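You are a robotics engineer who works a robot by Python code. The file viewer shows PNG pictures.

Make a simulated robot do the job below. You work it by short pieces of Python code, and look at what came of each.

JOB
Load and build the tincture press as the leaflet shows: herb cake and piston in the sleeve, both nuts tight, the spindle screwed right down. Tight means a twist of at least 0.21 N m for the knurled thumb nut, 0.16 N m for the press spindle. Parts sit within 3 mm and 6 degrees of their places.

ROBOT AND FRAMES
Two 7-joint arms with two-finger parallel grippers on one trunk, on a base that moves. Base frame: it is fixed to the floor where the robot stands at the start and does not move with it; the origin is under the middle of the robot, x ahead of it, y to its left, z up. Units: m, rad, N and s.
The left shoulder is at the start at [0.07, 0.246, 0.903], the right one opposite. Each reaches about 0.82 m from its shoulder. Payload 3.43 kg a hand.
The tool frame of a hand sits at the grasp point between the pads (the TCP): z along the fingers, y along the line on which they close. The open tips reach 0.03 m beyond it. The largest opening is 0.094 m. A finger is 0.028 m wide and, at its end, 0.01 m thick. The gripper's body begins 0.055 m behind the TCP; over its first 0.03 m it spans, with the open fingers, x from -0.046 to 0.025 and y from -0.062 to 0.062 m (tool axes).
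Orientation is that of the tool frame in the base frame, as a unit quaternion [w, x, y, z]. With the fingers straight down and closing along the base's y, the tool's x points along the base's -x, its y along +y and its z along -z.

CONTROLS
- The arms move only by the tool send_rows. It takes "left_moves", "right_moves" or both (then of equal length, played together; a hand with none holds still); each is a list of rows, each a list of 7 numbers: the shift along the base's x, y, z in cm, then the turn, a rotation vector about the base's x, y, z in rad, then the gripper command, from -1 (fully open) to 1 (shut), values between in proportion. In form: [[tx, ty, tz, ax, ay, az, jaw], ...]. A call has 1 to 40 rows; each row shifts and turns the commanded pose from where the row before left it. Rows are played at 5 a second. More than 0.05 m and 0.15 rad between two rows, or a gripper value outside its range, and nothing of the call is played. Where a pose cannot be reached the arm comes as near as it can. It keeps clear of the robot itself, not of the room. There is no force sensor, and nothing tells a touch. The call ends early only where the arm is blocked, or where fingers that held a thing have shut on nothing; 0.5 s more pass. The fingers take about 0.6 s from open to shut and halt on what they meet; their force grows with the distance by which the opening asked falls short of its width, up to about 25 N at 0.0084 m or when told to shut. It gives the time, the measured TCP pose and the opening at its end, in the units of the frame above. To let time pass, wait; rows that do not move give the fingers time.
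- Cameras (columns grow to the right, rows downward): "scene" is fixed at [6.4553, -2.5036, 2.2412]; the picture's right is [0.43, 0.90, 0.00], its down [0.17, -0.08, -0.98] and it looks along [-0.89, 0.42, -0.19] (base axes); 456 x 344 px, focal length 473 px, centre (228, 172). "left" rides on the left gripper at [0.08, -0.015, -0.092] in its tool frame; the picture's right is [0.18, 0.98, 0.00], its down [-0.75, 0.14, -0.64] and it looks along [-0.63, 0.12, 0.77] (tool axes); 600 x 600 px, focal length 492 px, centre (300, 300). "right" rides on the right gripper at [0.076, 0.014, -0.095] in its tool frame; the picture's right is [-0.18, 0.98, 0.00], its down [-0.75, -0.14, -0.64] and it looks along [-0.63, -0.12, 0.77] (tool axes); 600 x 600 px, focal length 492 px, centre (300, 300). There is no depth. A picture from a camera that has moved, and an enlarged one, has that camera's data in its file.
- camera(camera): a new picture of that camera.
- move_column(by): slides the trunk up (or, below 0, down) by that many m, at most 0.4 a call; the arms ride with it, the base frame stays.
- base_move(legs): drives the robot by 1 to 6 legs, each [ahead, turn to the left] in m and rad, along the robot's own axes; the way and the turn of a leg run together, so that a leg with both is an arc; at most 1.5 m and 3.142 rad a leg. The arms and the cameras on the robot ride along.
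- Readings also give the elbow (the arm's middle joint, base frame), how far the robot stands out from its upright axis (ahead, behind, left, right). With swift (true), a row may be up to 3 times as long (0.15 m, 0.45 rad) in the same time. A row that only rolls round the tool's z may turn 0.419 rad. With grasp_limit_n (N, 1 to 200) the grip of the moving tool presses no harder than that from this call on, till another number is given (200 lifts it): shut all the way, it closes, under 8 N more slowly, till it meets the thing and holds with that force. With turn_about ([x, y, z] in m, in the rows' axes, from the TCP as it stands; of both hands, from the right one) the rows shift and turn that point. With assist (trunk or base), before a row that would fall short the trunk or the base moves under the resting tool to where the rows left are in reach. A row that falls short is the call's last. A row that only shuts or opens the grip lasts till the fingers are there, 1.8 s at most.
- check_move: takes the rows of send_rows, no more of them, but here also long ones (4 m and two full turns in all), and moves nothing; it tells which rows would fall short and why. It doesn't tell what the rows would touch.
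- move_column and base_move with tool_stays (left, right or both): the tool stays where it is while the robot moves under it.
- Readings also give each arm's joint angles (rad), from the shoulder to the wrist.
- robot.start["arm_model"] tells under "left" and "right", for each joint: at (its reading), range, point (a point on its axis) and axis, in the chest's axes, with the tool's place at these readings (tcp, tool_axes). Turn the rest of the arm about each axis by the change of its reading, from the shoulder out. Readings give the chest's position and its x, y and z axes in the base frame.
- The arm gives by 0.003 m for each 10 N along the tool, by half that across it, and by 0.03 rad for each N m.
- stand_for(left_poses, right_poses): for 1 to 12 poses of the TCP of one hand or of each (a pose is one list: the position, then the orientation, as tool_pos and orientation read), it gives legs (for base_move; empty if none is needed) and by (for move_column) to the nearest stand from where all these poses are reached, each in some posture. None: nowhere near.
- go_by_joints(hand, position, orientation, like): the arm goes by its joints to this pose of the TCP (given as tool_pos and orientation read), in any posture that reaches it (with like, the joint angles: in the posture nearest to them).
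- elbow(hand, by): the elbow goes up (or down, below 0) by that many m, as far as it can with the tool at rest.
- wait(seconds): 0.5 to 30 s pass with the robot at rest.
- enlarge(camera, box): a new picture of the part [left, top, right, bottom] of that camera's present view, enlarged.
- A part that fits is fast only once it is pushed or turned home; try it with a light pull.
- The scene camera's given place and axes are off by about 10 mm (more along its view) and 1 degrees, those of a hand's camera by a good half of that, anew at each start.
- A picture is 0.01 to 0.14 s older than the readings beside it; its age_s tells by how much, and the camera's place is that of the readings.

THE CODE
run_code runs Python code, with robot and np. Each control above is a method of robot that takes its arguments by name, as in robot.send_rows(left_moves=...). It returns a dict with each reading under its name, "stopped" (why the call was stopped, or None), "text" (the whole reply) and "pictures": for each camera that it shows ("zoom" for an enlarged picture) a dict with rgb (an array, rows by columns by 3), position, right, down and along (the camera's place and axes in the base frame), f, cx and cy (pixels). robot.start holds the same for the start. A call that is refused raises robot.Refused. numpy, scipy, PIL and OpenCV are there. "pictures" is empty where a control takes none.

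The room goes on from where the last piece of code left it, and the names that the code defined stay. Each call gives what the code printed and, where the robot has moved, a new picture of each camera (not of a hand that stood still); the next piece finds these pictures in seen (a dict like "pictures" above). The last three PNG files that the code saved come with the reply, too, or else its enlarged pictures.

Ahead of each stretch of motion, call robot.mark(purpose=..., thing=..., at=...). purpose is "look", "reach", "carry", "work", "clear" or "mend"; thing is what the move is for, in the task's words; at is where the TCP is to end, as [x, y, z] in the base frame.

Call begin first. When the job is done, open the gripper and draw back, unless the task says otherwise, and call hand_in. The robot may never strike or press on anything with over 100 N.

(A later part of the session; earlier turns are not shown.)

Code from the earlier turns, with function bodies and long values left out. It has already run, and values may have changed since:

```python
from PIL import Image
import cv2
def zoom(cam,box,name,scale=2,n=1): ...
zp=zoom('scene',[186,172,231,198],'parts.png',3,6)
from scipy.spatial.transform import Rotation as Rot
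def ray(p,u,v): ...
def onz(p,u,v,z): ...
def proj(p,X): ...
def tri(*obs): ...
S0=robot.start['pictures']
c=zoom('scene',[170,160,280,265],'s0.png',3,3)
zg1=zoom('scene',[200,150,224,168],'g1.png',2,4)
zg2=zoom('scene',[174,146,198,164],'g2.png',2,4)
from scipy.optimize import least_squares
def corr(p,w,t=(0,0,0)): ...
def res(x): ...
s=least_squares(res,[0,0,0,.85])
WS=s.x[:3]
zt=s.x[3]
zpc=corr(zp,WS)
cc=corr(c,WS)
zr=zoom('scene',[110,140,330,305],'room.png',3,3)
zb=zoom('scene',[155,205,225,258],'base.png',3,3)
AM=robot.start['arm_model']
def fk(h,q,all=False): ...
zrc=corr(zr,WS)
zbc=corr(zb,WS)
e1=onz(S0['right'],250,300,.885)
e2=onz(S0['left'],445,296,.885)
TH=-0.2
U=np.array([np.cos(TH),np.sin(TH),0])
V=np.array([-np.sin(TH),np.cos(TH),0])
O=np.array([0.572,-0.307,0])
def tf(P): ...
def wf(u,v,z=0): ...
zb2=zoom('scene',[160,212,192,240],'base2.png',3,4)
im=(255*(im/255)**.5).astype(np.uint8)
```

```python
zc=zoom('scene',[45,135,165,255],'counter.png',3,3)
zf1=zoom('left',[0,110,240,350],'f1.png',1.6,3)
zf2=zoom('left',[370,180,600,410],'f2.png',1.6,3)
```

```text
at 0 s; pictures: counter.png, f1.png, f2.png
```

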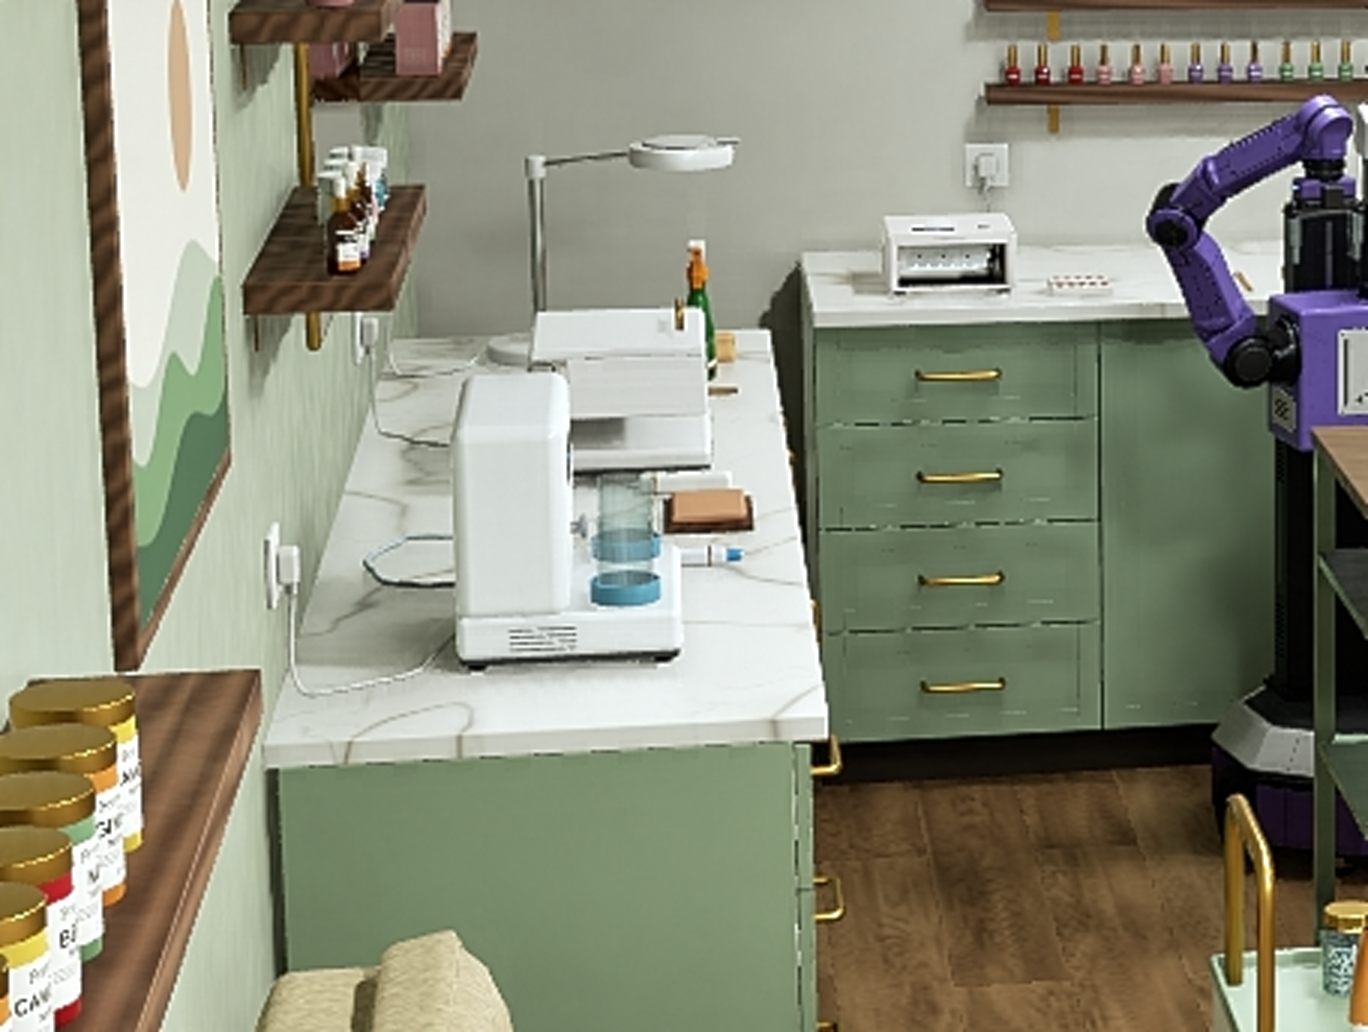

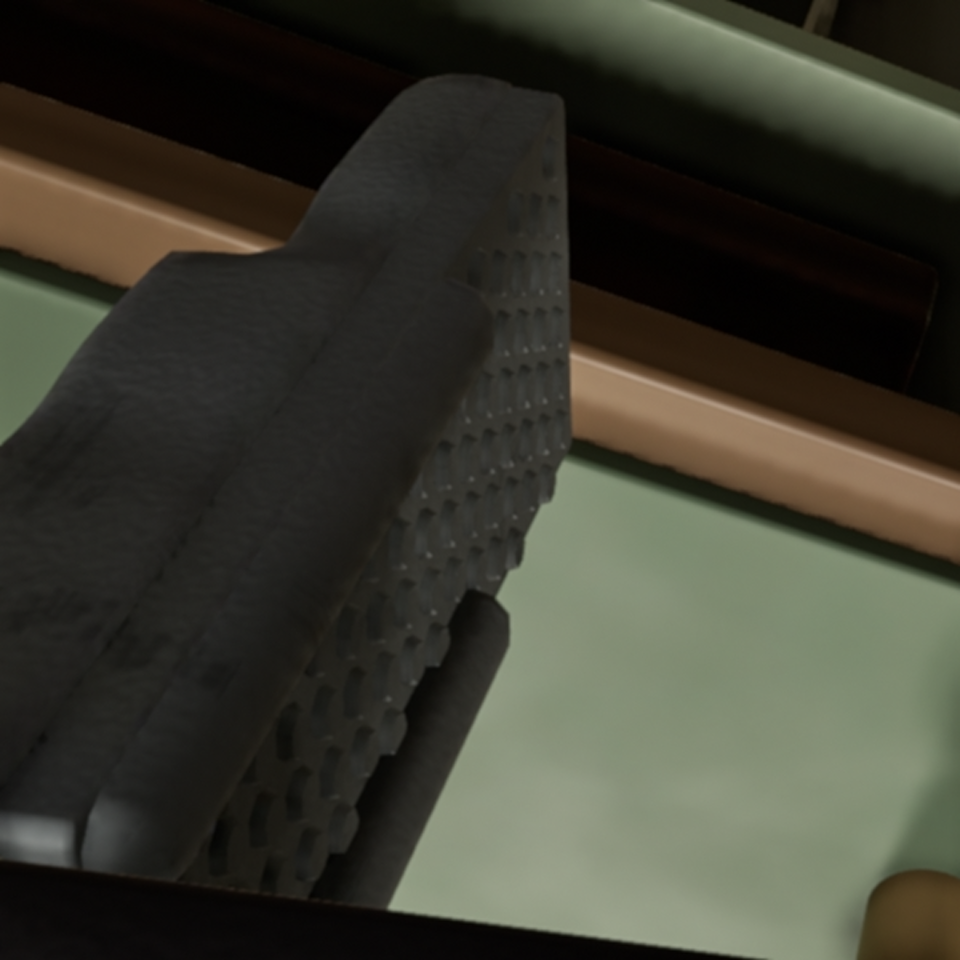

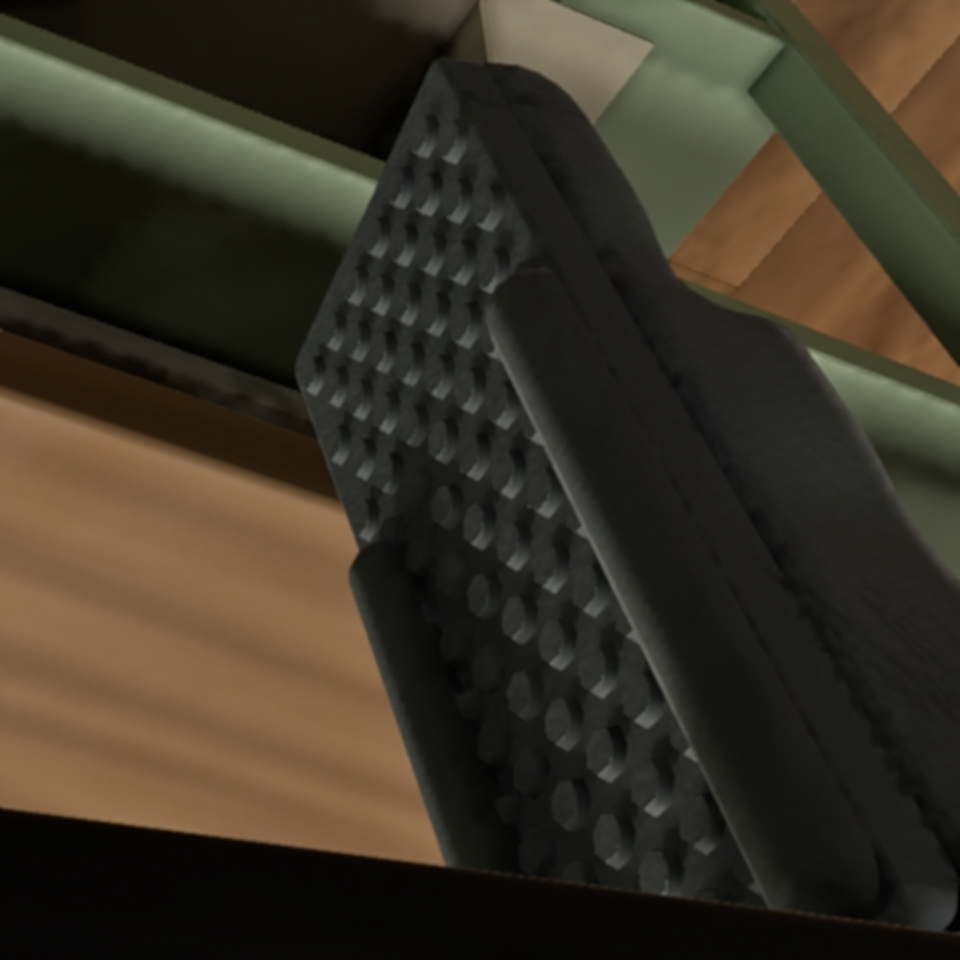

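```python
def Rq(q):return Rot.from_quat([q[1],q[2],q[3],q[0]])
def qR(R):q=R.as_quat();return [q[3],q[0],q[1],q[2]]
RD=Rq([0,0,1,0])
def down(psi):  # psi: heading in which the hand camera looks (base frame)
    return Rot.from_rotvec([0,0,psi])*RD
pts0={}
for n,uv in dict(nut1=(183,495),sleeve=(548,497),cake=(570,615),nut2=(742,600),piston=(1051,546),spind=(962,494),bar=(706,562),post1=(611,690+35),post2=(916,674+35),press=(764,682+35)).items():
    pts0[n]=tf(onz(zpc,uv[0]/3,uv[1]/3,zt));print(n,pts0[n])
def test(cu,cv,phi,dz,psi_t=np.pi/2):
    P0=np.array(robot.start['left_tool_pos'])
    out=[]
    Rr=Rot.from_rotvec([0,0,-phi])
    for n,z in[('sleeve',.97),('press',1.0),('press',1.18),('cake',.93),('piston',.95),('bar',.925),('nut1',.925),('nut2',.925),('post1',1.06),('post2',1.06),('spind',.97),('spind',1.08)]:
        p=Rr.apply([pts0[n][0]-cu,pts0[n][1]-cv,z-dz])
        d=(p-P0)*100
        t=robot.check_move(left_moves=[[*d,0,0,psi_t-phi,-1]])['text']
        print(n,z,p.round(3),round(np.linalg.norm(p+[0,0,.19]-[.07,.246,.903]),3),t[:150])
test(.27,-.29,.52,.31)
R0=Rq(robot.start['left_orientation']);P0=np.array(robot.start['left_tool_pos'])
for p,uv,y in[(zf1,(562,97),-.047),(zf1,(571,447),-.047),(zf2,(436,60),.047),(zf2,(296,372),.047),(zf2,(492,305),.047),(zf2,(352,570),.047),(zf1,(493,315),-.047),(zf1,(509,620),-.047)]:
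    o,d=ray(p,uv[0]/1.6,uv[1]/1.6);o=R0.inv().apply(o-P0);d=R0.inv().apply(d);print(o+d*(y-o[1])/d[1])
```

```text
nut1 [0.0449 0.1786 0.89  ]
sleeve [0.077  0.3375 0.89  ]
cake [0.3134 0.2966 0.89  ]
nut2 [0.2975 0.3759 0.89  ]
piston [0.2149 0.534  0.89  ]
spind [0.1025 0.5211 0.89  ]
bar [0.2205 0.3773 0.89  ]
post1 [0.5202 0.2695 0.89  ]
post2 [0.5141 0.4011 0.89  ]
press [0.5172 0.3353 0.89  ]
sleeve 0.97 [0.144 0.64  0.66 ] 0.405 left hand would fall short: row 1 (row 1: joint 1, 6 at its end (1 is at the shoulder); short by 0.405 m and 0.576 rad; another posture of the arm rea
press 1.0 [0.525 0.42  0.69 ] 0.488 every row is in reach
press 1.18 [0.525 0.42  0.87 ] 0.512 every row is in reach
cake 0.93 [0.329 0.488 0.62 ] 0.366 every row is in reach
piston 0.95 [0.362 0.742 0.64 ] 0.58 every row is in reach
bar 0.925 [0.289 0.604 0.615] 0.431 every row is in reach
nut1 0.925 [0.038 0.518 0.615] 0.291 left hand would fall short: row 1 (row 1: joint 4 at its end (1 is at the shoulder); short by 0.329 m and 0.454 rad; another posture of the arm reache
nut2 0.925 [0.355 0.564 0.615] 0.438 every row is in reach
post1 1.06 [0.495 0.361 0.75 ] 0.442 every row is in reach
post2 1.06 [0.555 0.479 0.75 ] 0.539 every row is in reach
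spind 0.97 [0.258 0.787 0.66 ] 0.575 every row is in reach
spind 1.08 [0.258 0.787 0.77 ] 0.576 every row is in reach
[ 0.0195 -0.047   0.0411]
[-0.0088 -0.047   0.0415]
[0.0223 0.047  0.034 ]
[-0.0039  0.047   0.0335]
[0.0167 0.047  0.0129]
[-0.0057  0.047   0.0131]
[ 0.0124 -0.047   0.0228]
[-0.0122 -0.047   0.0231]
at 0 s; pictures: scene
```

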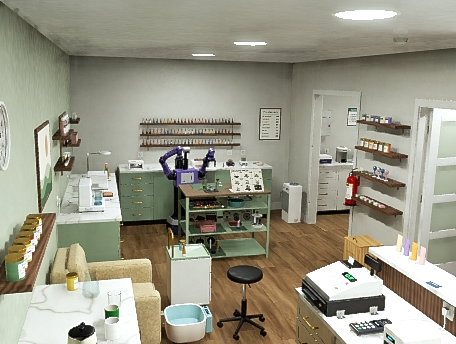

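```python
def jac(h,q):
    P,T,pts,axs=fk(h,q,True)
    return P,T,np.vstack([np.cross(axs,P-pts).T,axs.T]),pts
def ik(h,P,R,q0,it=60):
    q=np.array(q0,float);rg=np.array(AM[h]['range'])
    for i in range(it):
        p,T,J,pts=jac(h,q)
        e=np.r_[P-p,(R*Rot.from_matrix(T).inv()).as_rotvec()]
        if np.linalg.norm(e)<1e-4:return q,True
        dq=J.T@np.linalg.solve(J@J.T+1e-4*np.eye(6),e)
        q+=dq*min(1,.3/np.abs(dq).max())
    return q,False
def sweep(h,P,R,q0):
    q,ok=ik(h,P,R,q0,200);out=[]
    if not ok:return out
    nv=None
    for i in range(160):
        p,T,J,pts=jac(h,q);n=np.linalg.svd(J)[2][-1]
        if nv is not None and n@nv<0:n=-n
        nv=n;out.append(((q+np.pi)%(2*np.pi)-np.pi,pts[3]))
        q,ok=ik(h,P,R,q+.12*n)
        if not ok:break
    return out
rg=np.array(AM['left']['range'])
def seq(cu,cv,phi,dz,items,psi_t=np.pi/2):
    Pp=np.array(robot.start['left_tool_pos']);Rr=Rot.from_rotvec([0,0,-phi]);rows=[];a=psi_t-phi
    for n,z in items:
        p=Rr.apply([pts0[n][0]-cu,pts0[n][1]-cv,z-dz]);rows.append([*((p-Pp)*100),0,0,a,-1]);a=0;Pp=p
    return robot.check_move(left_moves=rows)['text']
it1=[('sleeve',1.15),('sleeve',.97),('sleeve',1.1),('press',1.18),('press',1.0),('press',1.15),('piston',1.08),('piston',.95),('piston',1.08),('press',1.15),('nut1',1.05),('nut1',.925),('nut1',1.05),('post2',1.1),('post2',1.06)]
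for cu,cv,phi,dz in[(.27,-.29,.52,.31),(.27,-.29,.7,.31),(.27,-.29,.7,.35),(.27,-.29,.7,.25),(.22,-.29,.52,.31),(.3,-.29,.85,.31),(.2,-.29,.35,.31)]:
    print(cu,cv,phi,dz,seq(cu,cv,phi,dz,it1)[:200])
```

```text
Traceback (most recent call last):
  File "code10", line 33, in <module>
    print(cu,cv,phi,dz,seq(cu,cv,phi,dz,it1)[:200])
                       ~~~^^^^^^^^^^^^^^^^^^
  File "code10", line 30, in seq
    return robot.check_move(left_moves=rows)['text']
           ~~~~~~~~~~~~~~~~^^^^^^^^^^^^^^^^^
Refused: row 14 goes too far
at 0 s; pictures: scene
```

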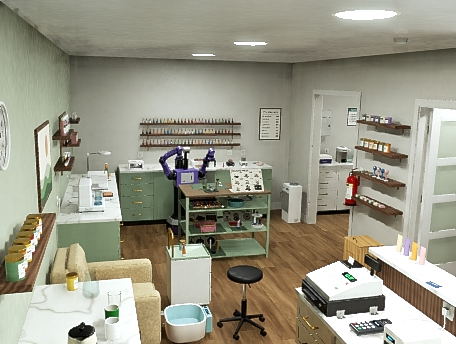

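```python
it1=[('sleeve',1.15),('sleeve',.97),('sleeve',1.1),('press',1.18),('press',1.0),('piston',1.08),('piston',.95),('press',1.15),('nut1',1.05),('nut1',.925),('post2',1.1)]
for cu,cv,phi,dz in[(.27,-.29,.52,.31),(.27,-.29,.7,.31),(.27,-.29,.7,.35),(.27,-.29,.7,.25),(.22,-.29,.52,.31),(.3,-.29,.85,.31),(.2,-.29,.35,.31)]:
    print(cu,cv,phi,dz,seq(cu,cv,phi,dz,it1)[:200])
def feas(cu,cv,phi,dz,n,z,psi_t=np.pi/2):
    Rr=Rot.from_rotvec([0,0,-phi]);p=Rr.apply([pts0[n][0]-cu,pts0[n][1]-cv,z-dz-.9024])
    best=[]
    for q0 in([2.555,0.026,0.37,1.2,0.958,-2.5,1.395],[1.2,1.0,0,1.4,0,-1.5,0],[.5,.6,-1,1.4,2,1.5,0]):
        for q,el in sweep('left',p,down(psi_t-phi),q0):
            m=np.minimum(q-rg[:,0],rg[:,1]-q)[:6].min()
            if m>0:best.append((m,q,el))
    return best
for n,z in[('sleeve',.97),('sleeve',1.15),('nut1',.925),('piston',.95),('spind',.97),('post2',1.06),('press',1.18)]:
    b=feas(.27,-.29,.62,.33,n,z);print(n,z,len(b))
    for m,q,el in b[::max(1,len(b)//12)]:print('   ',round(m,2),q.round(2),el.round(2))
```

```text
0.27 -0.29 0.52 0.31 left hand would fall short: row 1, 2, 3, 4, 9, 10, 11 (row 1: joint 1, 6 at its end (1 is at the shoulder); short by 0.379 m and 0.611 rad; another posture of the arm reaches the last pose; with assis
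0.27 -0.29 0.7 0.31 every row is in reach
0.27 -0.29 0.7 0.35 every row is in reach
0.27 -0.29 0.7 0.25 every row is in reach
0.22 -0.29 0.52 0.31 left hand would fall short: row 1, 2, 3, 4, 9, 10, 11 (row 1: joint 1, 6 at its end (1 is at the shoulder); short by 0.324 m and 0.559 rad; another posture of the arm reaches the last pose; with assis
0.3 -0.29 0.85 0.31 every row is in reach
0.2 -0.29 0.35 0.31 left hand would fall short: row 1, 2, 3, 4, 9, 10, 11 (row 1: joint 1, 6 at its end (1 is at the shoulder); short by 0.41 m and 0.75 rad; another posture of the arm reaches the last pose; with assist 
sleeve 0.97 235
    0.06 [-1.09  0.78 -1.94  1.92 -1.2  -2.05  1.25] [-0.09  0.47 -0.1 ]
    0.34 [-0.81  0.69 -2.    1.92  0.2   2.35  2.75] [-0.07  0.45 -0.15]
    0.59 [ 1.95  0.28 -1.23  1.92 -2.13  1.22  1.67] [0.32 0.35 0.09]
    0.01 [ 0.71  0.16 -1.73  1.92 -2.07  2.86  1.  ] [ 0.26  0.32 -0.21]
    0.59 [ 1.89  0.26 -1.25  1.92  1.76 -1.29 -0.78] [0.33 0.35 0.08]
    0.12 [-0.53  0.59 -2.03  1.92 -0.35  2.74  2.3 ] [-0.03  0.43 -0.2 ]
    0.41 [ 2.35  0.44 -1.14  1.92 -2.45  0.83  1.99] [0.26 0.39 0.17]
    0.53 [ 1.05  0.13 -1.59  1.92 -1.94  2.29  1.27] [ 0.32  0.31 -0.14]
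    0.56 [ 1.46  0.16 -1.41  1.92 -1.97  1.78  1.44] [ 0.35  0.32 -0.04]
    0.0 [ 2.96  0.68 -1.14  1.92  2.79  0.61  2.87] [0.12 0.45 0.2 ]
    0.23 [-0.6   0.61 -2.02  1.92 -1.16 -2.63  1.47] [-0.04  0.43 -0.19]
    0.51 [ 2.45  0.48 -1.13  1.92  0.96 -0.76 -0.64] [0.23 0.4  0.18]
    0.45 [ 1.35  0.14 -1.45  1.92  2.42 -1.91 -0.51] [ 0.34  0.32 -0.06]
sleeve 1.15 174
    0.01 [ 2.53  0.12 -1.43  1.89 -2.85  1.33  1.99] [0.24 0.31 0.23]
    0.32 [ 1.62  0.19 -1.86  1.89 -2.54  2.28  1.16] [0.35 0.33 0.02]
    0.51 [ 1.58  0.2  -1.87  1.89  2.34 -2.35 -0.29] [0.35 0.33 0.01]
    0.51 [ 2.36  0.11 -1.51  1.89  1.26 -1.46 -0.47] [0.27 0.31 0.2 ]
    0.08 [ 2.44  0.11 -1.47  1.89 -2.79  1.39  1.91] [0.25 0.31 0.22]
    0.3 [ 1.56  0.21 -1.88  1.89 -2.56  2.39  1.08] [0.35 0.33 0.01]
    0.59 [ 1.64  0.19 -1.85  1.89  2.24 -2.26 -0.34] [0.35 0.33 0.03]
    0.51 [ 2.44  0.11 -1.47  1.89  1.16 -1.4  -0.44] [0.26 0.31 0.21]
    0.33 [ 1.88  0.13 -1.74  1.89 -2.53  1.94  1.41] [0.34 0.31 0.09]
    0.24 [ 2.73  0.16 -1.34  1.89  0.76 -1.22 -0.26] [0.19 0.32 0.25]
    0.54 [ 1.88  0.13 -1.74  1.89  1.87 -1.94 -0.47] [0.34 0.31 0.09]
    0.09 [ 1.38  0.28 -1.95  1.89 -2.73  2.77  0.76] [ 0.34  0.35 -0.04]
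    0.26 [ 2.12  0.11 -1.63  1.89 -2.6   1.67  1.62] [0.31 0.31 0.15]
nut1 0.925 218
    0.03 [-1.13  0.14 -1.99  2.38 -1.44 -2.04  1.07] [-0.18  0.31 -0.13]
    0.14 [-0.84  0.02 -1.93  2.38 -0.08  2.4   2.45] [-0.14  0.28 -0.2 ]
    0.14 [ 2.39  0.52 -1.23  2.38 -1.79  0.64  1.2 ] [0.24 0.41 0.17]
    0.14 [ 1.03 -0.03 -1.24  2.38 -1.72  2.17  0.95] [ 0.31  0.27 -0.16]
    0.14 [-0.85  0.02 -1.94  2.38 -1.4  -2.39  1.13] [-0.14  0.28 -0.2 ]
    0.14 [-1.01  0.09 -1.97  2.38  0.18  2.19  2.7 ] [-0.17  0.3  -0.16]
    0.14 [ 2.09  0.41 -1.17  2.38 -1.73  0.94  1.12] [0.3  0.39 0.12]
    0.14 [ 0.76 -0.11 -1.33  2.38 -1.76  2.51  0.89] [ 0.26  0.24 -0.22]
    0.04 [-1.12  0.13 -1.99  2.38  0.32  2.06  2.83] [-0.18  0.31 -0.14]
    0.14 [ 1.92  0.34 -1.14  2.38 -1.71  1.12  1.09] [0.32 0.37 0.08]
    0.14 [ 0.62 -0.14 -1.38  2.38 -1.81  2.71  0.83] [ 0.23  0.24 -0.24]
    0.14 [ 1.7   0.25 -1.14  2.38  2.22 -1.37 -1.31] [0.34 0.34 0.02]
    0.11 [ 2.86  0.63 -1.39  2.38  1.08 -0.23 -1.43] [0.14 0.44 0.21]
piston 0.95 355
    0.84 [ 2.11  1.02 -0.06  0.87 -0.13 -1.23  0.57] [0.21 0.49 0.05]
    0.34 [ 1.26  0.42 -1.66  0.87  2.52 -1.88  0.27] [ 0.31  0.39 -0.07]
    0.84 [ 1.83  1.3   0.82  0.87 -0.75 -1.47  0.86] [0.17 0.52 0.01]
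    0.84 [ 1.65  0.49 -1.1   0.87  1.59 -1.47  0.1 ] [0.31 0.41 0.01]
    0.76 [ 1.15  1.35  1.81  0.87 -1.03 -1.66  0.96] [ 0.16  0.52 -0.03]
    0.64 [ 1.07  1.34  1.93  0.87 -1.06 -1.68  0.97] [ 0.16  0.52 -0.04]
    0.84 [ 1.7   0.51 -1.03  0.87  1.47 -1.42  0.1 ] [0.31 0.41 0.02]
    0.84 [ 1.75  1.32  0.94  0.87 -0.8  -1.5   0.87] [0.17 0.52 0.  ]
    0.36 [ 1.27  0.42 -1.64  0.87  2.5  -1.87  0.26] [ 0.31  0.39 -0.07]
    0.84 [ 1.6   0.47 -1.17  0.87  1.72 -1.52  0.11] [ 0.32  0.4  -0.  ]
    0.84 [ 1.25  1.35  1.68  0.87 -1.   -1.63  0.95] [ 0.16  0.52 -0.03]
    0.84 [ 1.94  0.7  -0.61  0.87  0.75 -1.22  0.23] [0.28 0.45 0.05]
    0.09 [ 0.73  0.67 -2.47  0.87 -2.37 -2.29  0.86] [ 0.23  0.44 -0.15]
spind 0.97 233
    0.3 [ 2.66  1.25 -0.37  0.97 -0.4  -1.3   0.53] [0.13 0.52 0.06]
    0.25 [ 0.74  0.69 -2.11  0.97 -2.61 -2.38  0.6 ] [ 0.22  0.45 -0.14]
    0.93 [ 1.86  0.68 -1.04  0.97  1.33 -1.37 -0.11] [0.27 0.45 0.05]
    0.29 [ 2.68  1.27 -0.36  0.97 -0.43 -1.31  0.54] [0.13 0.53 0.06]
    0.39 [ 0.67  0.72 -2.17  0.97 -2.46 -2.41  0.67] [ 0.21  0.46 -0.15]
    0.04 [ 0.28  0.98 -2.53  0.97 -1.75 -2.32  0.94] [ 0.13  0.5  -0.13]
    0.55 [ 1.37  0.56 -1.51  0.97  2.31 -1.83 -0.01] [ 0.29  0.42 -0.05]
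    0.76 [ 2.21  0.89 -0.72  0.97  0.54 -1.18  0.09] [0.22 0.48 0.08]
    0.08 [-0.86  1.53 -2.48  0.97 -0.98 -1.66  0.81] [ 0.09  0.54 -0.01]
    0.26 [ 2.7   1.29 -0.35  0.97  1.93  1.33  2.96] [0.13 0.53 0.05]
    0.41 [ 0.69  0.71 -2.15  0.97 -1.18  2.4   1.97] [ 0.21  0.45 -0.15]
    0.38 [ 1.78  0.65 -1.11  0.97 -2.48  1.43  2.2 ] [0.28 0.44 0.03]
    0.01 [-1.14  1.54 -2.23  0.97  1.2   1.64  2.95] [ 0.09  0.54 -0.01]
post2 1.06 344
    0.72 [ 2.25  0.32 -0.1   1.14  0.22 -1.27  1.05] [0.3  0.34 0.15]
    0.13 [ 1.44 -0.27 -1.85  1.14  2.54 -2.15  0.87] [ 0.35  0.2  -0.03]
    0.18 [ 1.9  -0.22 -1.06  1.14 -2.54  1.6   2.84] [0.35 0.21 0.08]
    1.01 [ 1.74  0.92  1.35  1.13  1.11  1.86 -2.58] [0.27 0.46 0.03]
    0.87 [ 1.55  0.93  1.66  1.14 -0.95 -2.    1.82] [ 0.27  0.46 -0.  ]
    0.85 [ 1.54  0.93  1.68  1.14 -0.96 -2.01  1.82] [ 0.27  0.46 -0.  ]
    1.05 [ 1.8   0.91  1.25  1.13  1.19  1.81 -2.56] [0.27 0.46 0.04]
    0.16 [ 1.85 -0.24 -1.16  1.14 -2.47  1.66  2.79] [0.35 0.2  0.07]
    0.13 [ 1.44 -0.27 -1.84  1.14  2.52 -2.14  0.86] [ 0.36  0.2  -0.03]
    1.03 [ 1.78  0.91  1.28  1.14 -0.83 -1.83  1.73] [0.27 0.46 0.03]
    0.89 [ 1.59  0.93  1.6   1.13  0.92  1.97 -2.63] [0.27 0.46 0.  ]
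    0.14 [ 2.02 -0.13 -0.83  1.14 -2.72  1.47  2.97] [0.34 0.23 0.11]
    0.07 [ 1.34 -0.23 -2.03  1.14  2.8  -2.3   0.99] [ 0.35  0.21 -0.05]
press 1.18 295
    0.38 [ 2.58  0.21 -0.1   1.34  0.29 -1.45  1.21] [0.24 0.31 0.22]
    0.48 [ 1.75  0.95  1.71  1.34 -0.64 -2.38  2.25] [0.26 0.46 0.04]
    0.77 [ 2.09  0.92  1.2   1.34  1.15  2.09 -2.53] [0.25 0.46 0.09]
    0.02 [ 2.24 -0.38 -0.96  1.34 -2.78  1.75  2.83] [0.3  0.16 0.16]
    0.43 [ 2.53  0.58  0.35  1.34 -0.2  -1.62  1.59] [0.23 0.4  0.19]
    0.78 [ 2.1   0.92  1.18  1.34 -0.57 -2.08  2.03] [0.25 0.46 0.09]
    0.51 [ 1.78  0.95  1.66  1.34  0.76  2.35 -2.66] [0.26 0.46 0.04]
    0.38 [ 2.59  0.29 -0.02  1.34  2.47  1.47 -2.7 ] [0.24 0.33 0.22]
    0.38 [ 2.59  0.27 -0.04  1.34  0.21 -1.46  1.26] [0.24 0.32 0.22]
    0.69 [ 2.28  0.85  0.89  1.34 -0.49 -1.92  1.9 ] [0.24 0.45 0.12]
    0.35 [ 1.63  0.93  1.89  1.34  0.53  2.51 -2.78] [0.26 0.46 0.02]
    0.39 [ 2.57  0.46  0.18  1.34  2.19  1.54 -2.58] [0.24 0.37 0.21]
    0.42 [ 2.55  0.05 -0.29  1.34  0.55 -1.45  1.05] [0.25 0.27 0.22]
at 0 s; pictures: scene
```

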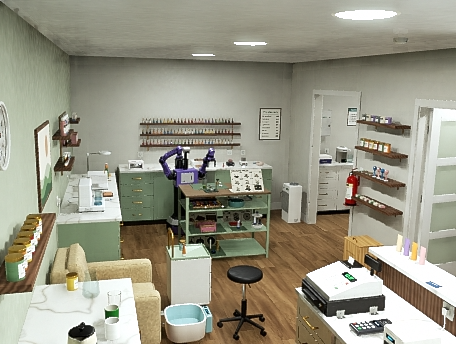

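```python
ST=robot.start
SH={}
def show(r):
    print('t',r['time_s'],'stopped',r['stopped'])
    print(' L',np.array(r['left_tool_pos']),'tab',tf(r['left_tool_pos']),'rot',(Rq(r['left_orientation'])*RD.inv()).as_euler('zxy'),'open',r['left_opening'])
    print(' q',r['left_joint angles'],'elbow',tf(r['left_elbow']).round(3),'base',r['robot x, y, heading'],'chest z',r['chest position'][2])
def snap(name,cam='left',n=2):
    acc=[]
    for i in range(n):
        p=robot.camera(camera=cam)['pictures'][cam];acc.append(p['rgb'].astype(float))
    p=dict(p);p['rgb']=np.mean(acc,0).astype(np.uint8);p['cam']=cam
    if cam!='scene':
        p['P']=np.array(ST[cam+'_tool_pos']);p['R']=Rq(ST[cam+'_orientation']);p['open']=ST[cam+'_opening']
    SH[name]=p;return p
def hires(name,cam='left',k=2,rows=None):
    # stitched picture from enlarged tiles (the robot stands still)
    p=snap(name,cam,1);s=600//k;im=np.zeros((600*k,600*k,3),np.uint8);ref=p['rgb'].astype(float)
    for i in range(rows or k):
        for j in range(k):
            z=robot.enlarge(camera=cam,box=[j*s,i*s,j*s+s,i*s+s])['pictures']['zoom']['rgb'].astype(float)
            g=ref[i*s:i*s+s,j*s:j*s+s].mean((0,1))/np.maximum(z.mean((0,1)),1)
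            im[i*600:i*600+600,j*600:j*600+600]=(z*g).clip(0,255)
    p['low']=p['rgb'];p['rgb']=im;p['f']*=k;p['cx']*=k;p['cy']*=k
    return p
hires('a0');snap('ra0','right')
pL=S0['left'];R0=Rq(ST['left_orientation'])
print(R0.inv().apply(pL['position']-np.array(ST['left_tool_pos'])),R0.inv().apply([pL['right'],pL['down'],pL['along']]))
def basepose():
    x,y,h=ST['robot x, y, heading'];p=tf([x,y,0]);return np.array([p[0],p[1],h-TH])
def run_legs(p,legs):
    p=np.array(p,float)
    for s,a in legs:
        c=s*np.sinc(a/2/np.pi);p+=[c*np.cos(p[2]+a/2),c*np.sin(p[2]+a/2),a]
    return p
GOAL=np.array([.27,-.29,.7])
robot.mark(purpose='reach',thing='sleeve',at=wf(.077,.3375,.98).tolist())
ST=robot.move_column(by=0.31);show(ST)
hires('a1');snap('ra1','right')
b0=basepose()
f=lambda x:[[abs(x[0])*.15,x[0]],[x[1],0],[x[2]*.38,x[2]]]
s=least_squares(lambda x:run_legs(b0,f(x))-GOAL,[-1.3,.3,1.8]);legs=f(s.x);print(b0,legs)
legs[2]=[(s.x[2]-1.0)*.38,s.x[2]-1.0]
print('expect',run_legs(b0,legs))
ST=robot.base_move(legs=[[float(a),float(b)] for a,b in legs]);show(ST);print(basepose(),ST['text'])
```

```text
[ 0.0784 -0.0135 -0.0914] [[ 0.1837  0.983   0.0002]
 [-0.7532  0.141  -0.6426]
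 [-0.6317  0.1179  0.7662]]
t 4.2 stopped None
 L [0.5378 0.1973 1.4253] tab [-0.1337  0.4875  1.4253] rot [ 0.     0.    -0.002] open 0.0938
 q [2.553, 0.028, 0.38, 0.543, 0.953, -2.768, 1.398] elbow [-0.421  0.478  1.438] base [-0.001, -0.0015, 0.003] chest z 1.2133
[-0.6223  0.1856  0.203 ] [[np.float64(0.1941051214488473), np.float64(-1.2940341429923155)], [np.float64(0.3186140368241551), 0], [np.float64(0.6805929743370799), np.float64(1.7910341429923153)]]
expect [-0.0871 -0.3624 -0.3   ]
t 12.4 stopped None
 L [ 0.9851 -0.7181  1.4264] tab [ 0.4865 -0.3208  1.4264] rot [-0.489  -0.001  -0.0039] open 0.0938
 q [2.552, 0.026, 0.379, 0.539, 0.962, -2.777, 1.405] elbow [ 0.232 -0.199  1.44 ] base [0.4208, -0.6417, -0.489] chest z 1.2131
[-0.0817 -0.3581 -0.289 ] time_s: 12.4
left_tool_pos: [0.9851, -0.7181, 1.4264]
left_orientation: [0.002, 0.242, 0.97, 0.0]
left_opening: 0.0938
left_joint angles: [2.552, 0.026, 0.379, 0.539, 0.962, -2.777, 1.405]
left_elbow: [0.7598, -0.5483, 1.4402]
right_tool_pos: [0.6421, -1.0017, 1.4485]
right_orientation: [0.001, 0.241, 0.97, 0.001]
right_opening: 0.0939
right_joint angles: [2.962, 0.56, 0.913, 1.379, 0.693, -2.8, 1.915]
right_elbow: [0.3602, -1.0394, 1.4632]
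trunk travel left (down, up): [-0.793, 0.047]
robot x, y, heading: [0.4208, -0.6417, -0.489]
stands out: [0.587, 0.272, 0.309, 0.461]
chest position: [0.4192, -0.6413, 1.2131]
chest axes: [[0.8833, -0.4689, 0.0004], [0.4689, 0.8833, 0.0005], [-0.0006, -0.0003, 1.0]]
at 12 s; pictures: scene, right, left, 090_zoom.png, 091_zoom.png, 092_zoom.png
```

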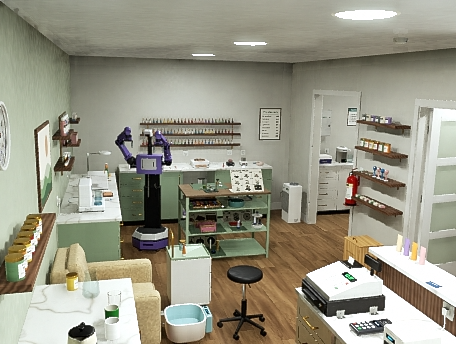

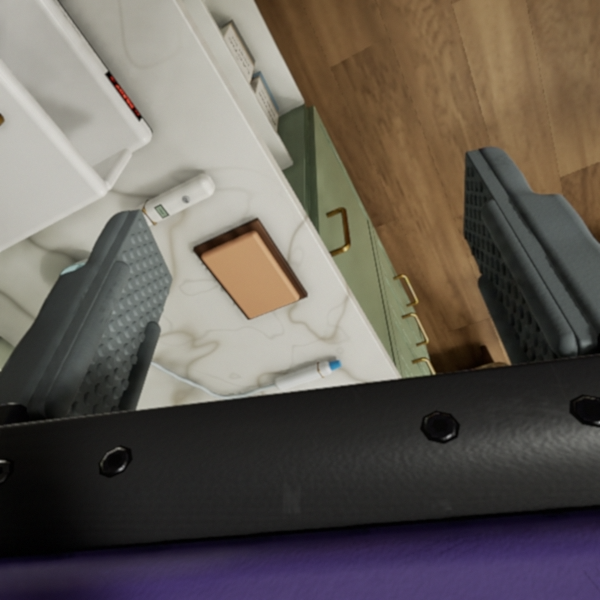

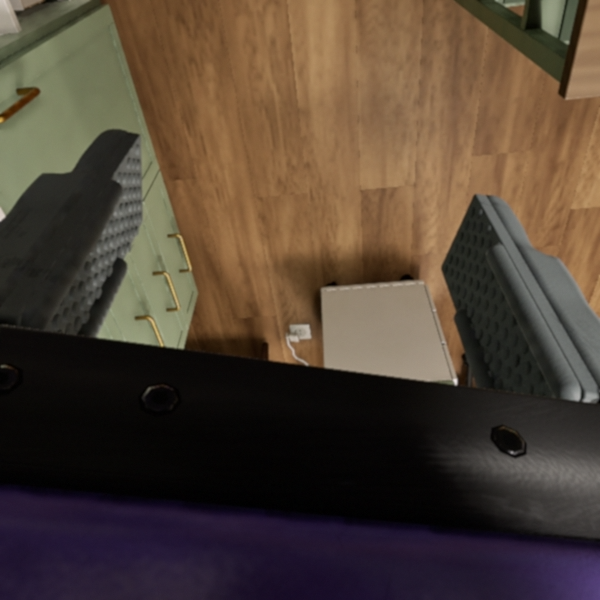

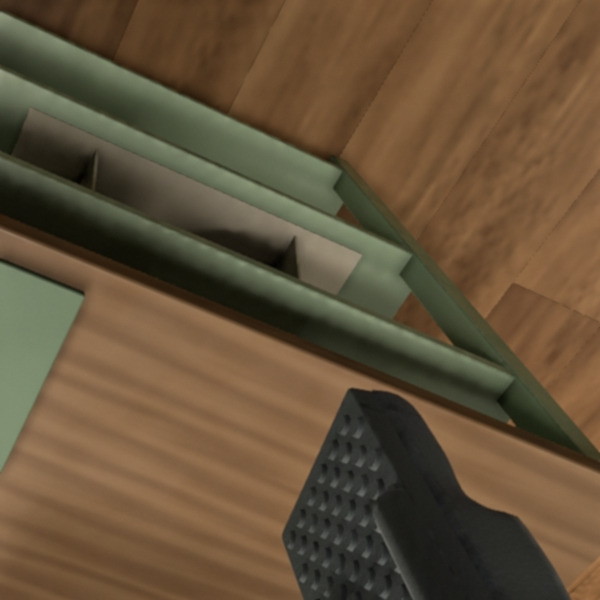

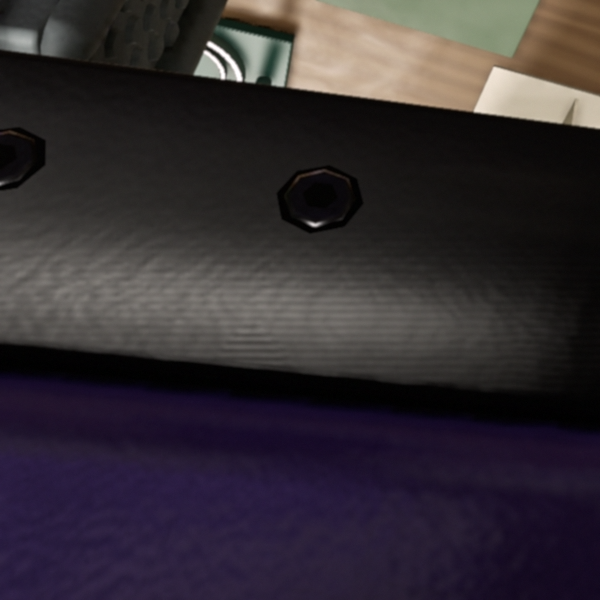

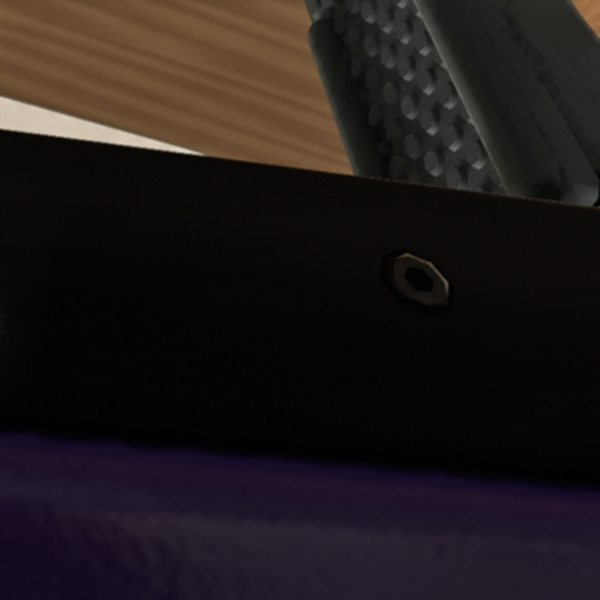

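```python
hires('a2')
print(tf(onz(seen['left'],566,98,.885)))
zb3=zoom('scene',[125,205,205,265],'base3.png',3,3)
zg3=zoom('scene',[116,122,172,164],'g3.png',3,3)
Image.fromarray(np.hstack([cv2.resize(SH['ra1']['rgb'],(1200,1200))[:800,400:],SH['a1']['rgb'][:800,:800]])).save('a1.png')
```

```text
[ 0.6417 -0.0034  0.885 ]
at 12 s; pictures: base3.png, g3.png, a1.png
```

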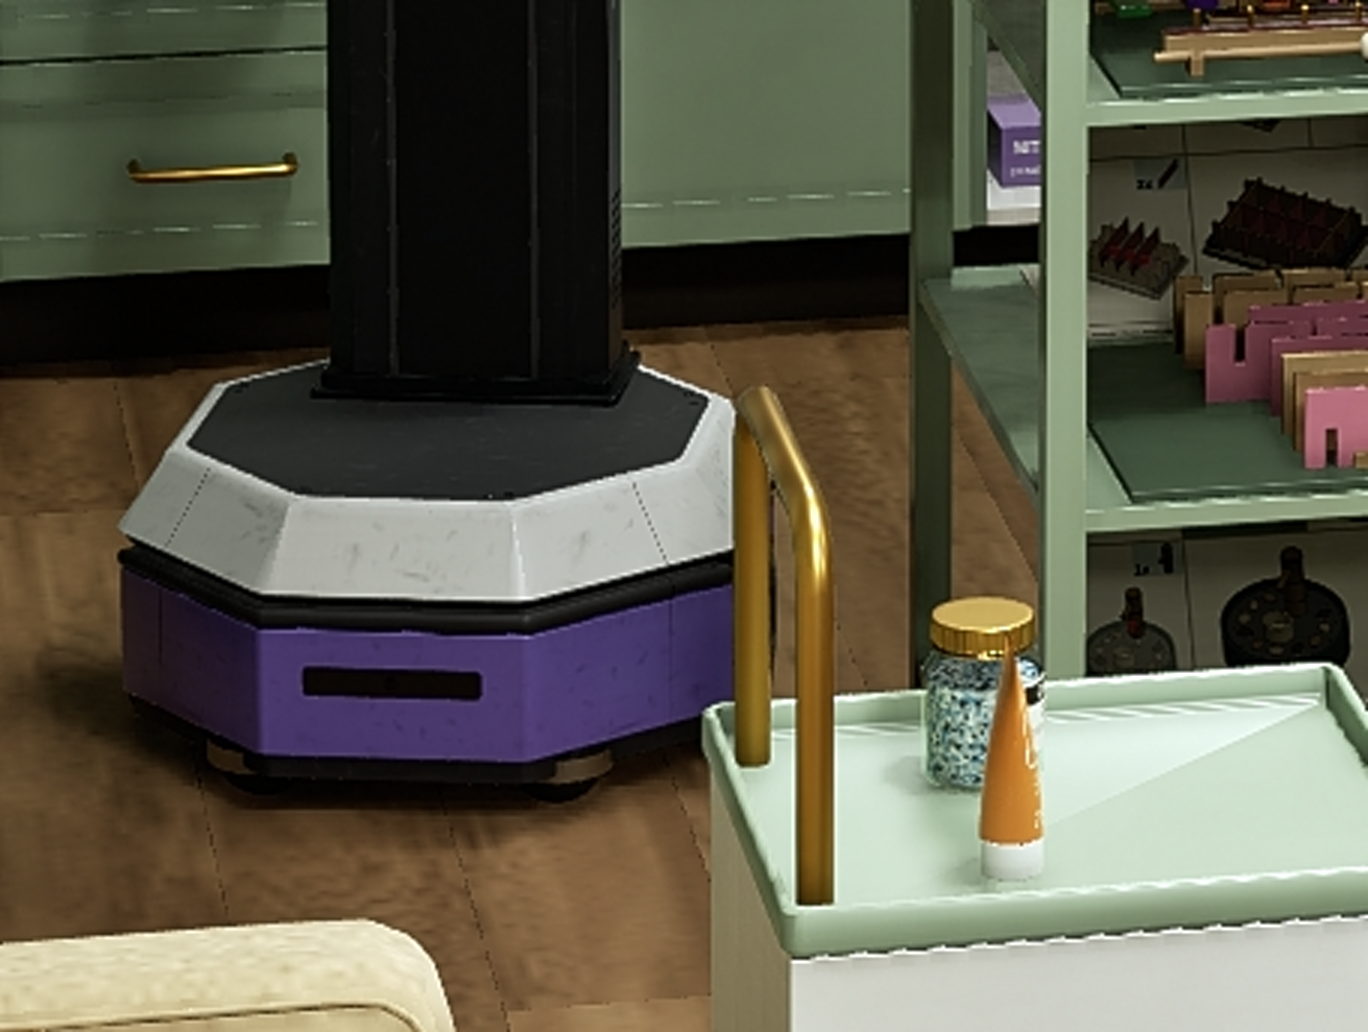

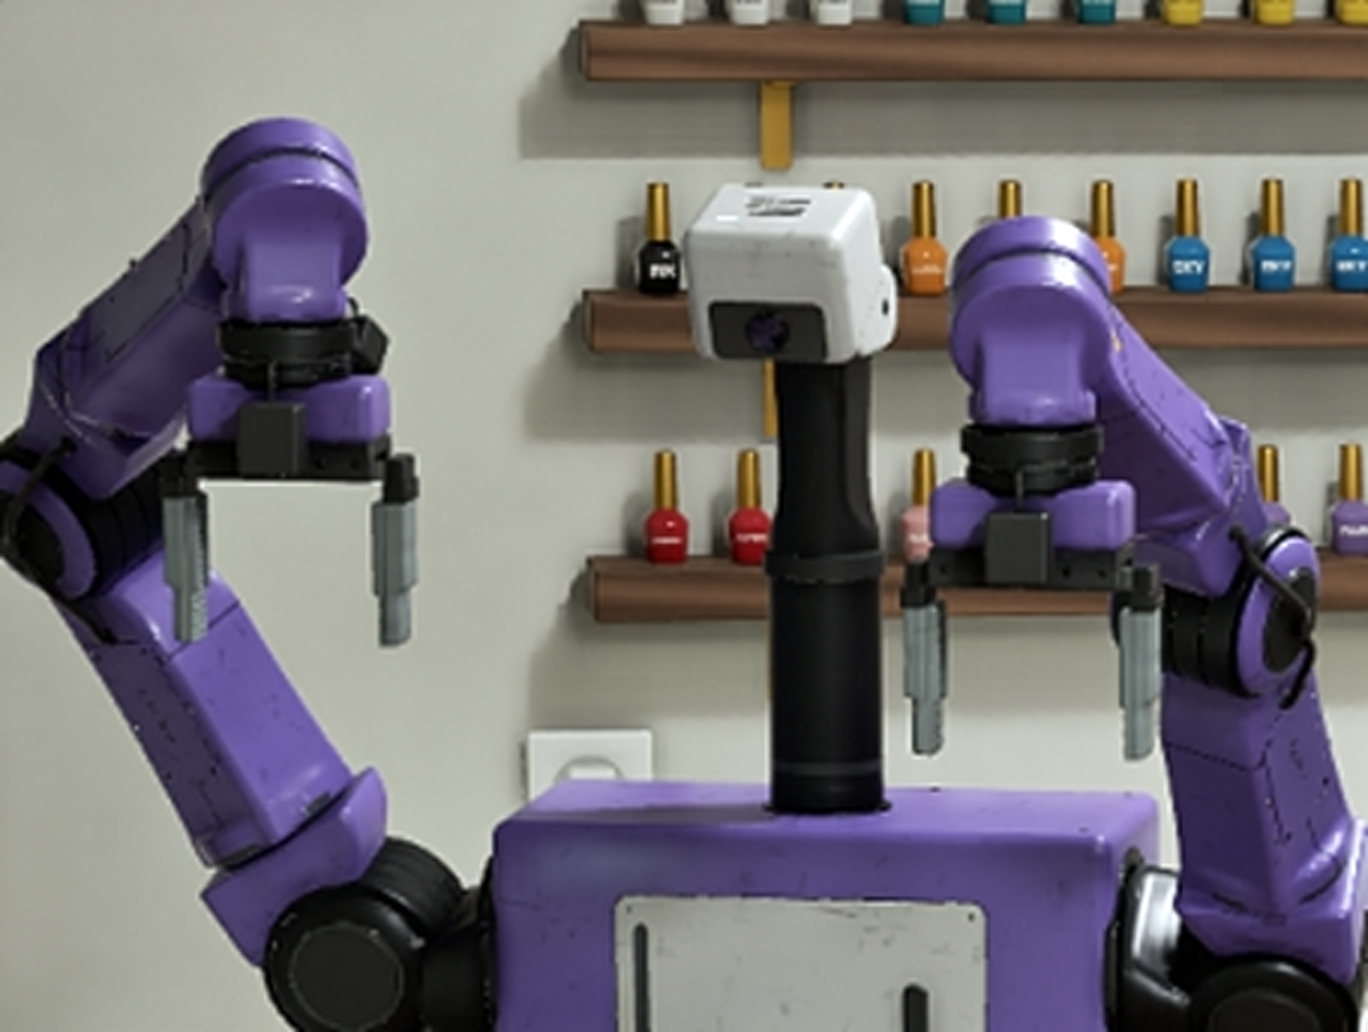

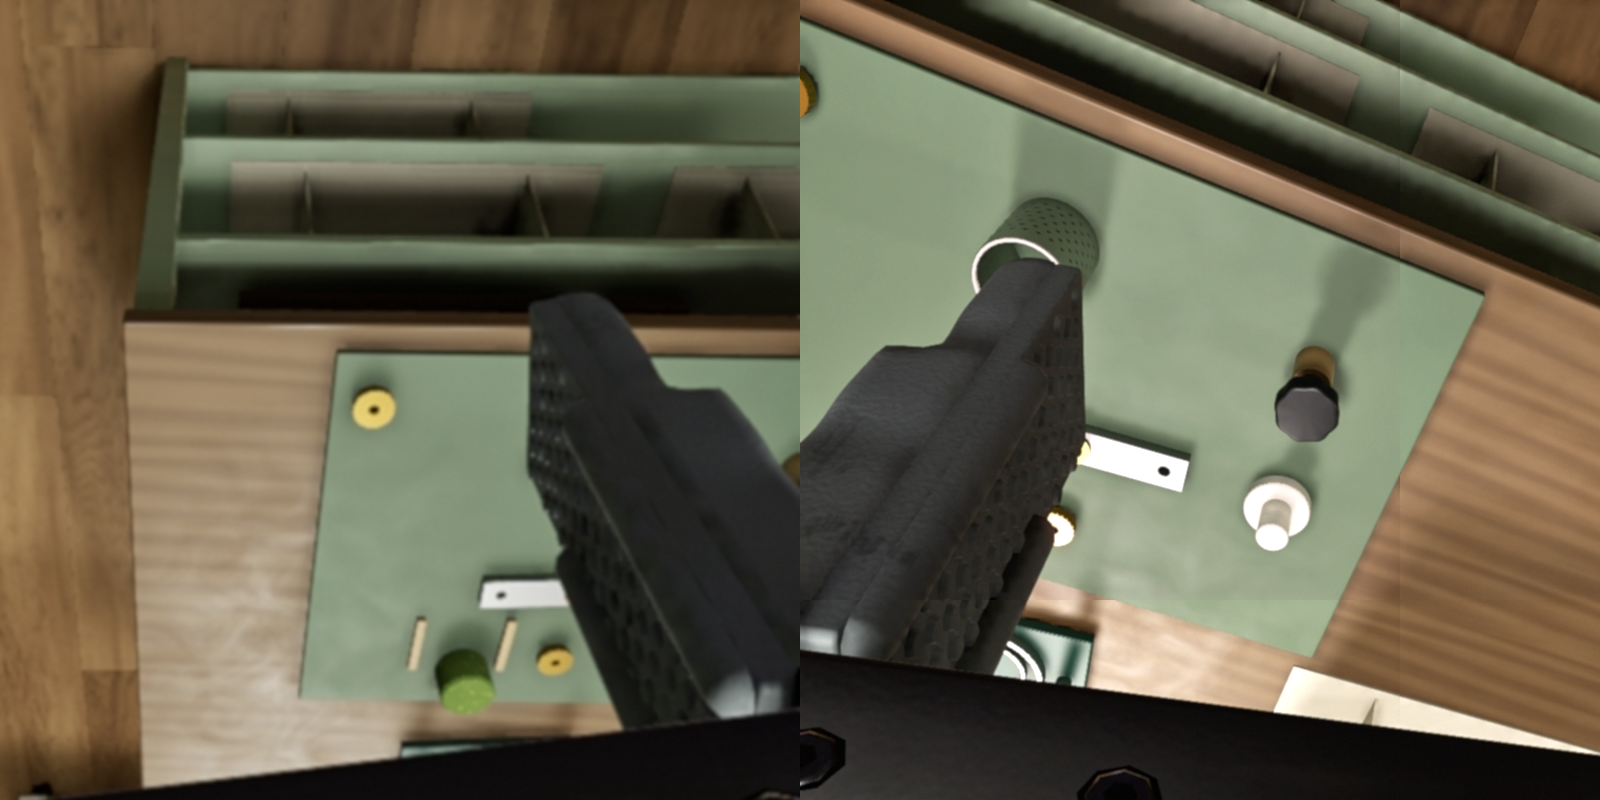

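```python
GOAL=np.array([.27,-.295,.7]);b0=basepose()
f=lambda x:[[x[0],x[1]],[x[0],x[2]]]
s=least_squares(lambda x:run_legs(b0,f(x))-GOAL,[.18,.5,.5]);legs=f(s.x);print(legs)
ST=robot.base_move(legs=[[float(a),float(b)] for a,b in legs]);show(ST);print(basepose())
p=hires('a3');snap('ra3','right')
Image.fromarray(p['rgb'][:800]).save('v.png')
```

```text
[[np.float64(0.18616806926755167), np.float64(0.4395265597767974)], [np.float64(0.18616806926755167), np.float64(0.5494734402232024)]]
t 16.1 stopped None
 L [ 1.1562 -0.2167  1.4242] tab [0.5546 0.2046 1.4242] rot [ 0.4992 -0.0005  0.0019] open 0.0938
 q [2.55, 0.024, 0.377, 0.536, 0.97, -2.786, 1.412] elbow [0.311 0.056 1.441] base [0.7755, -0.6494, 0.504] chest z 1.213
[ 0.2675 -0.2951  0.704 ]
at 16 s; pictures: scene, right, left, v.png
```

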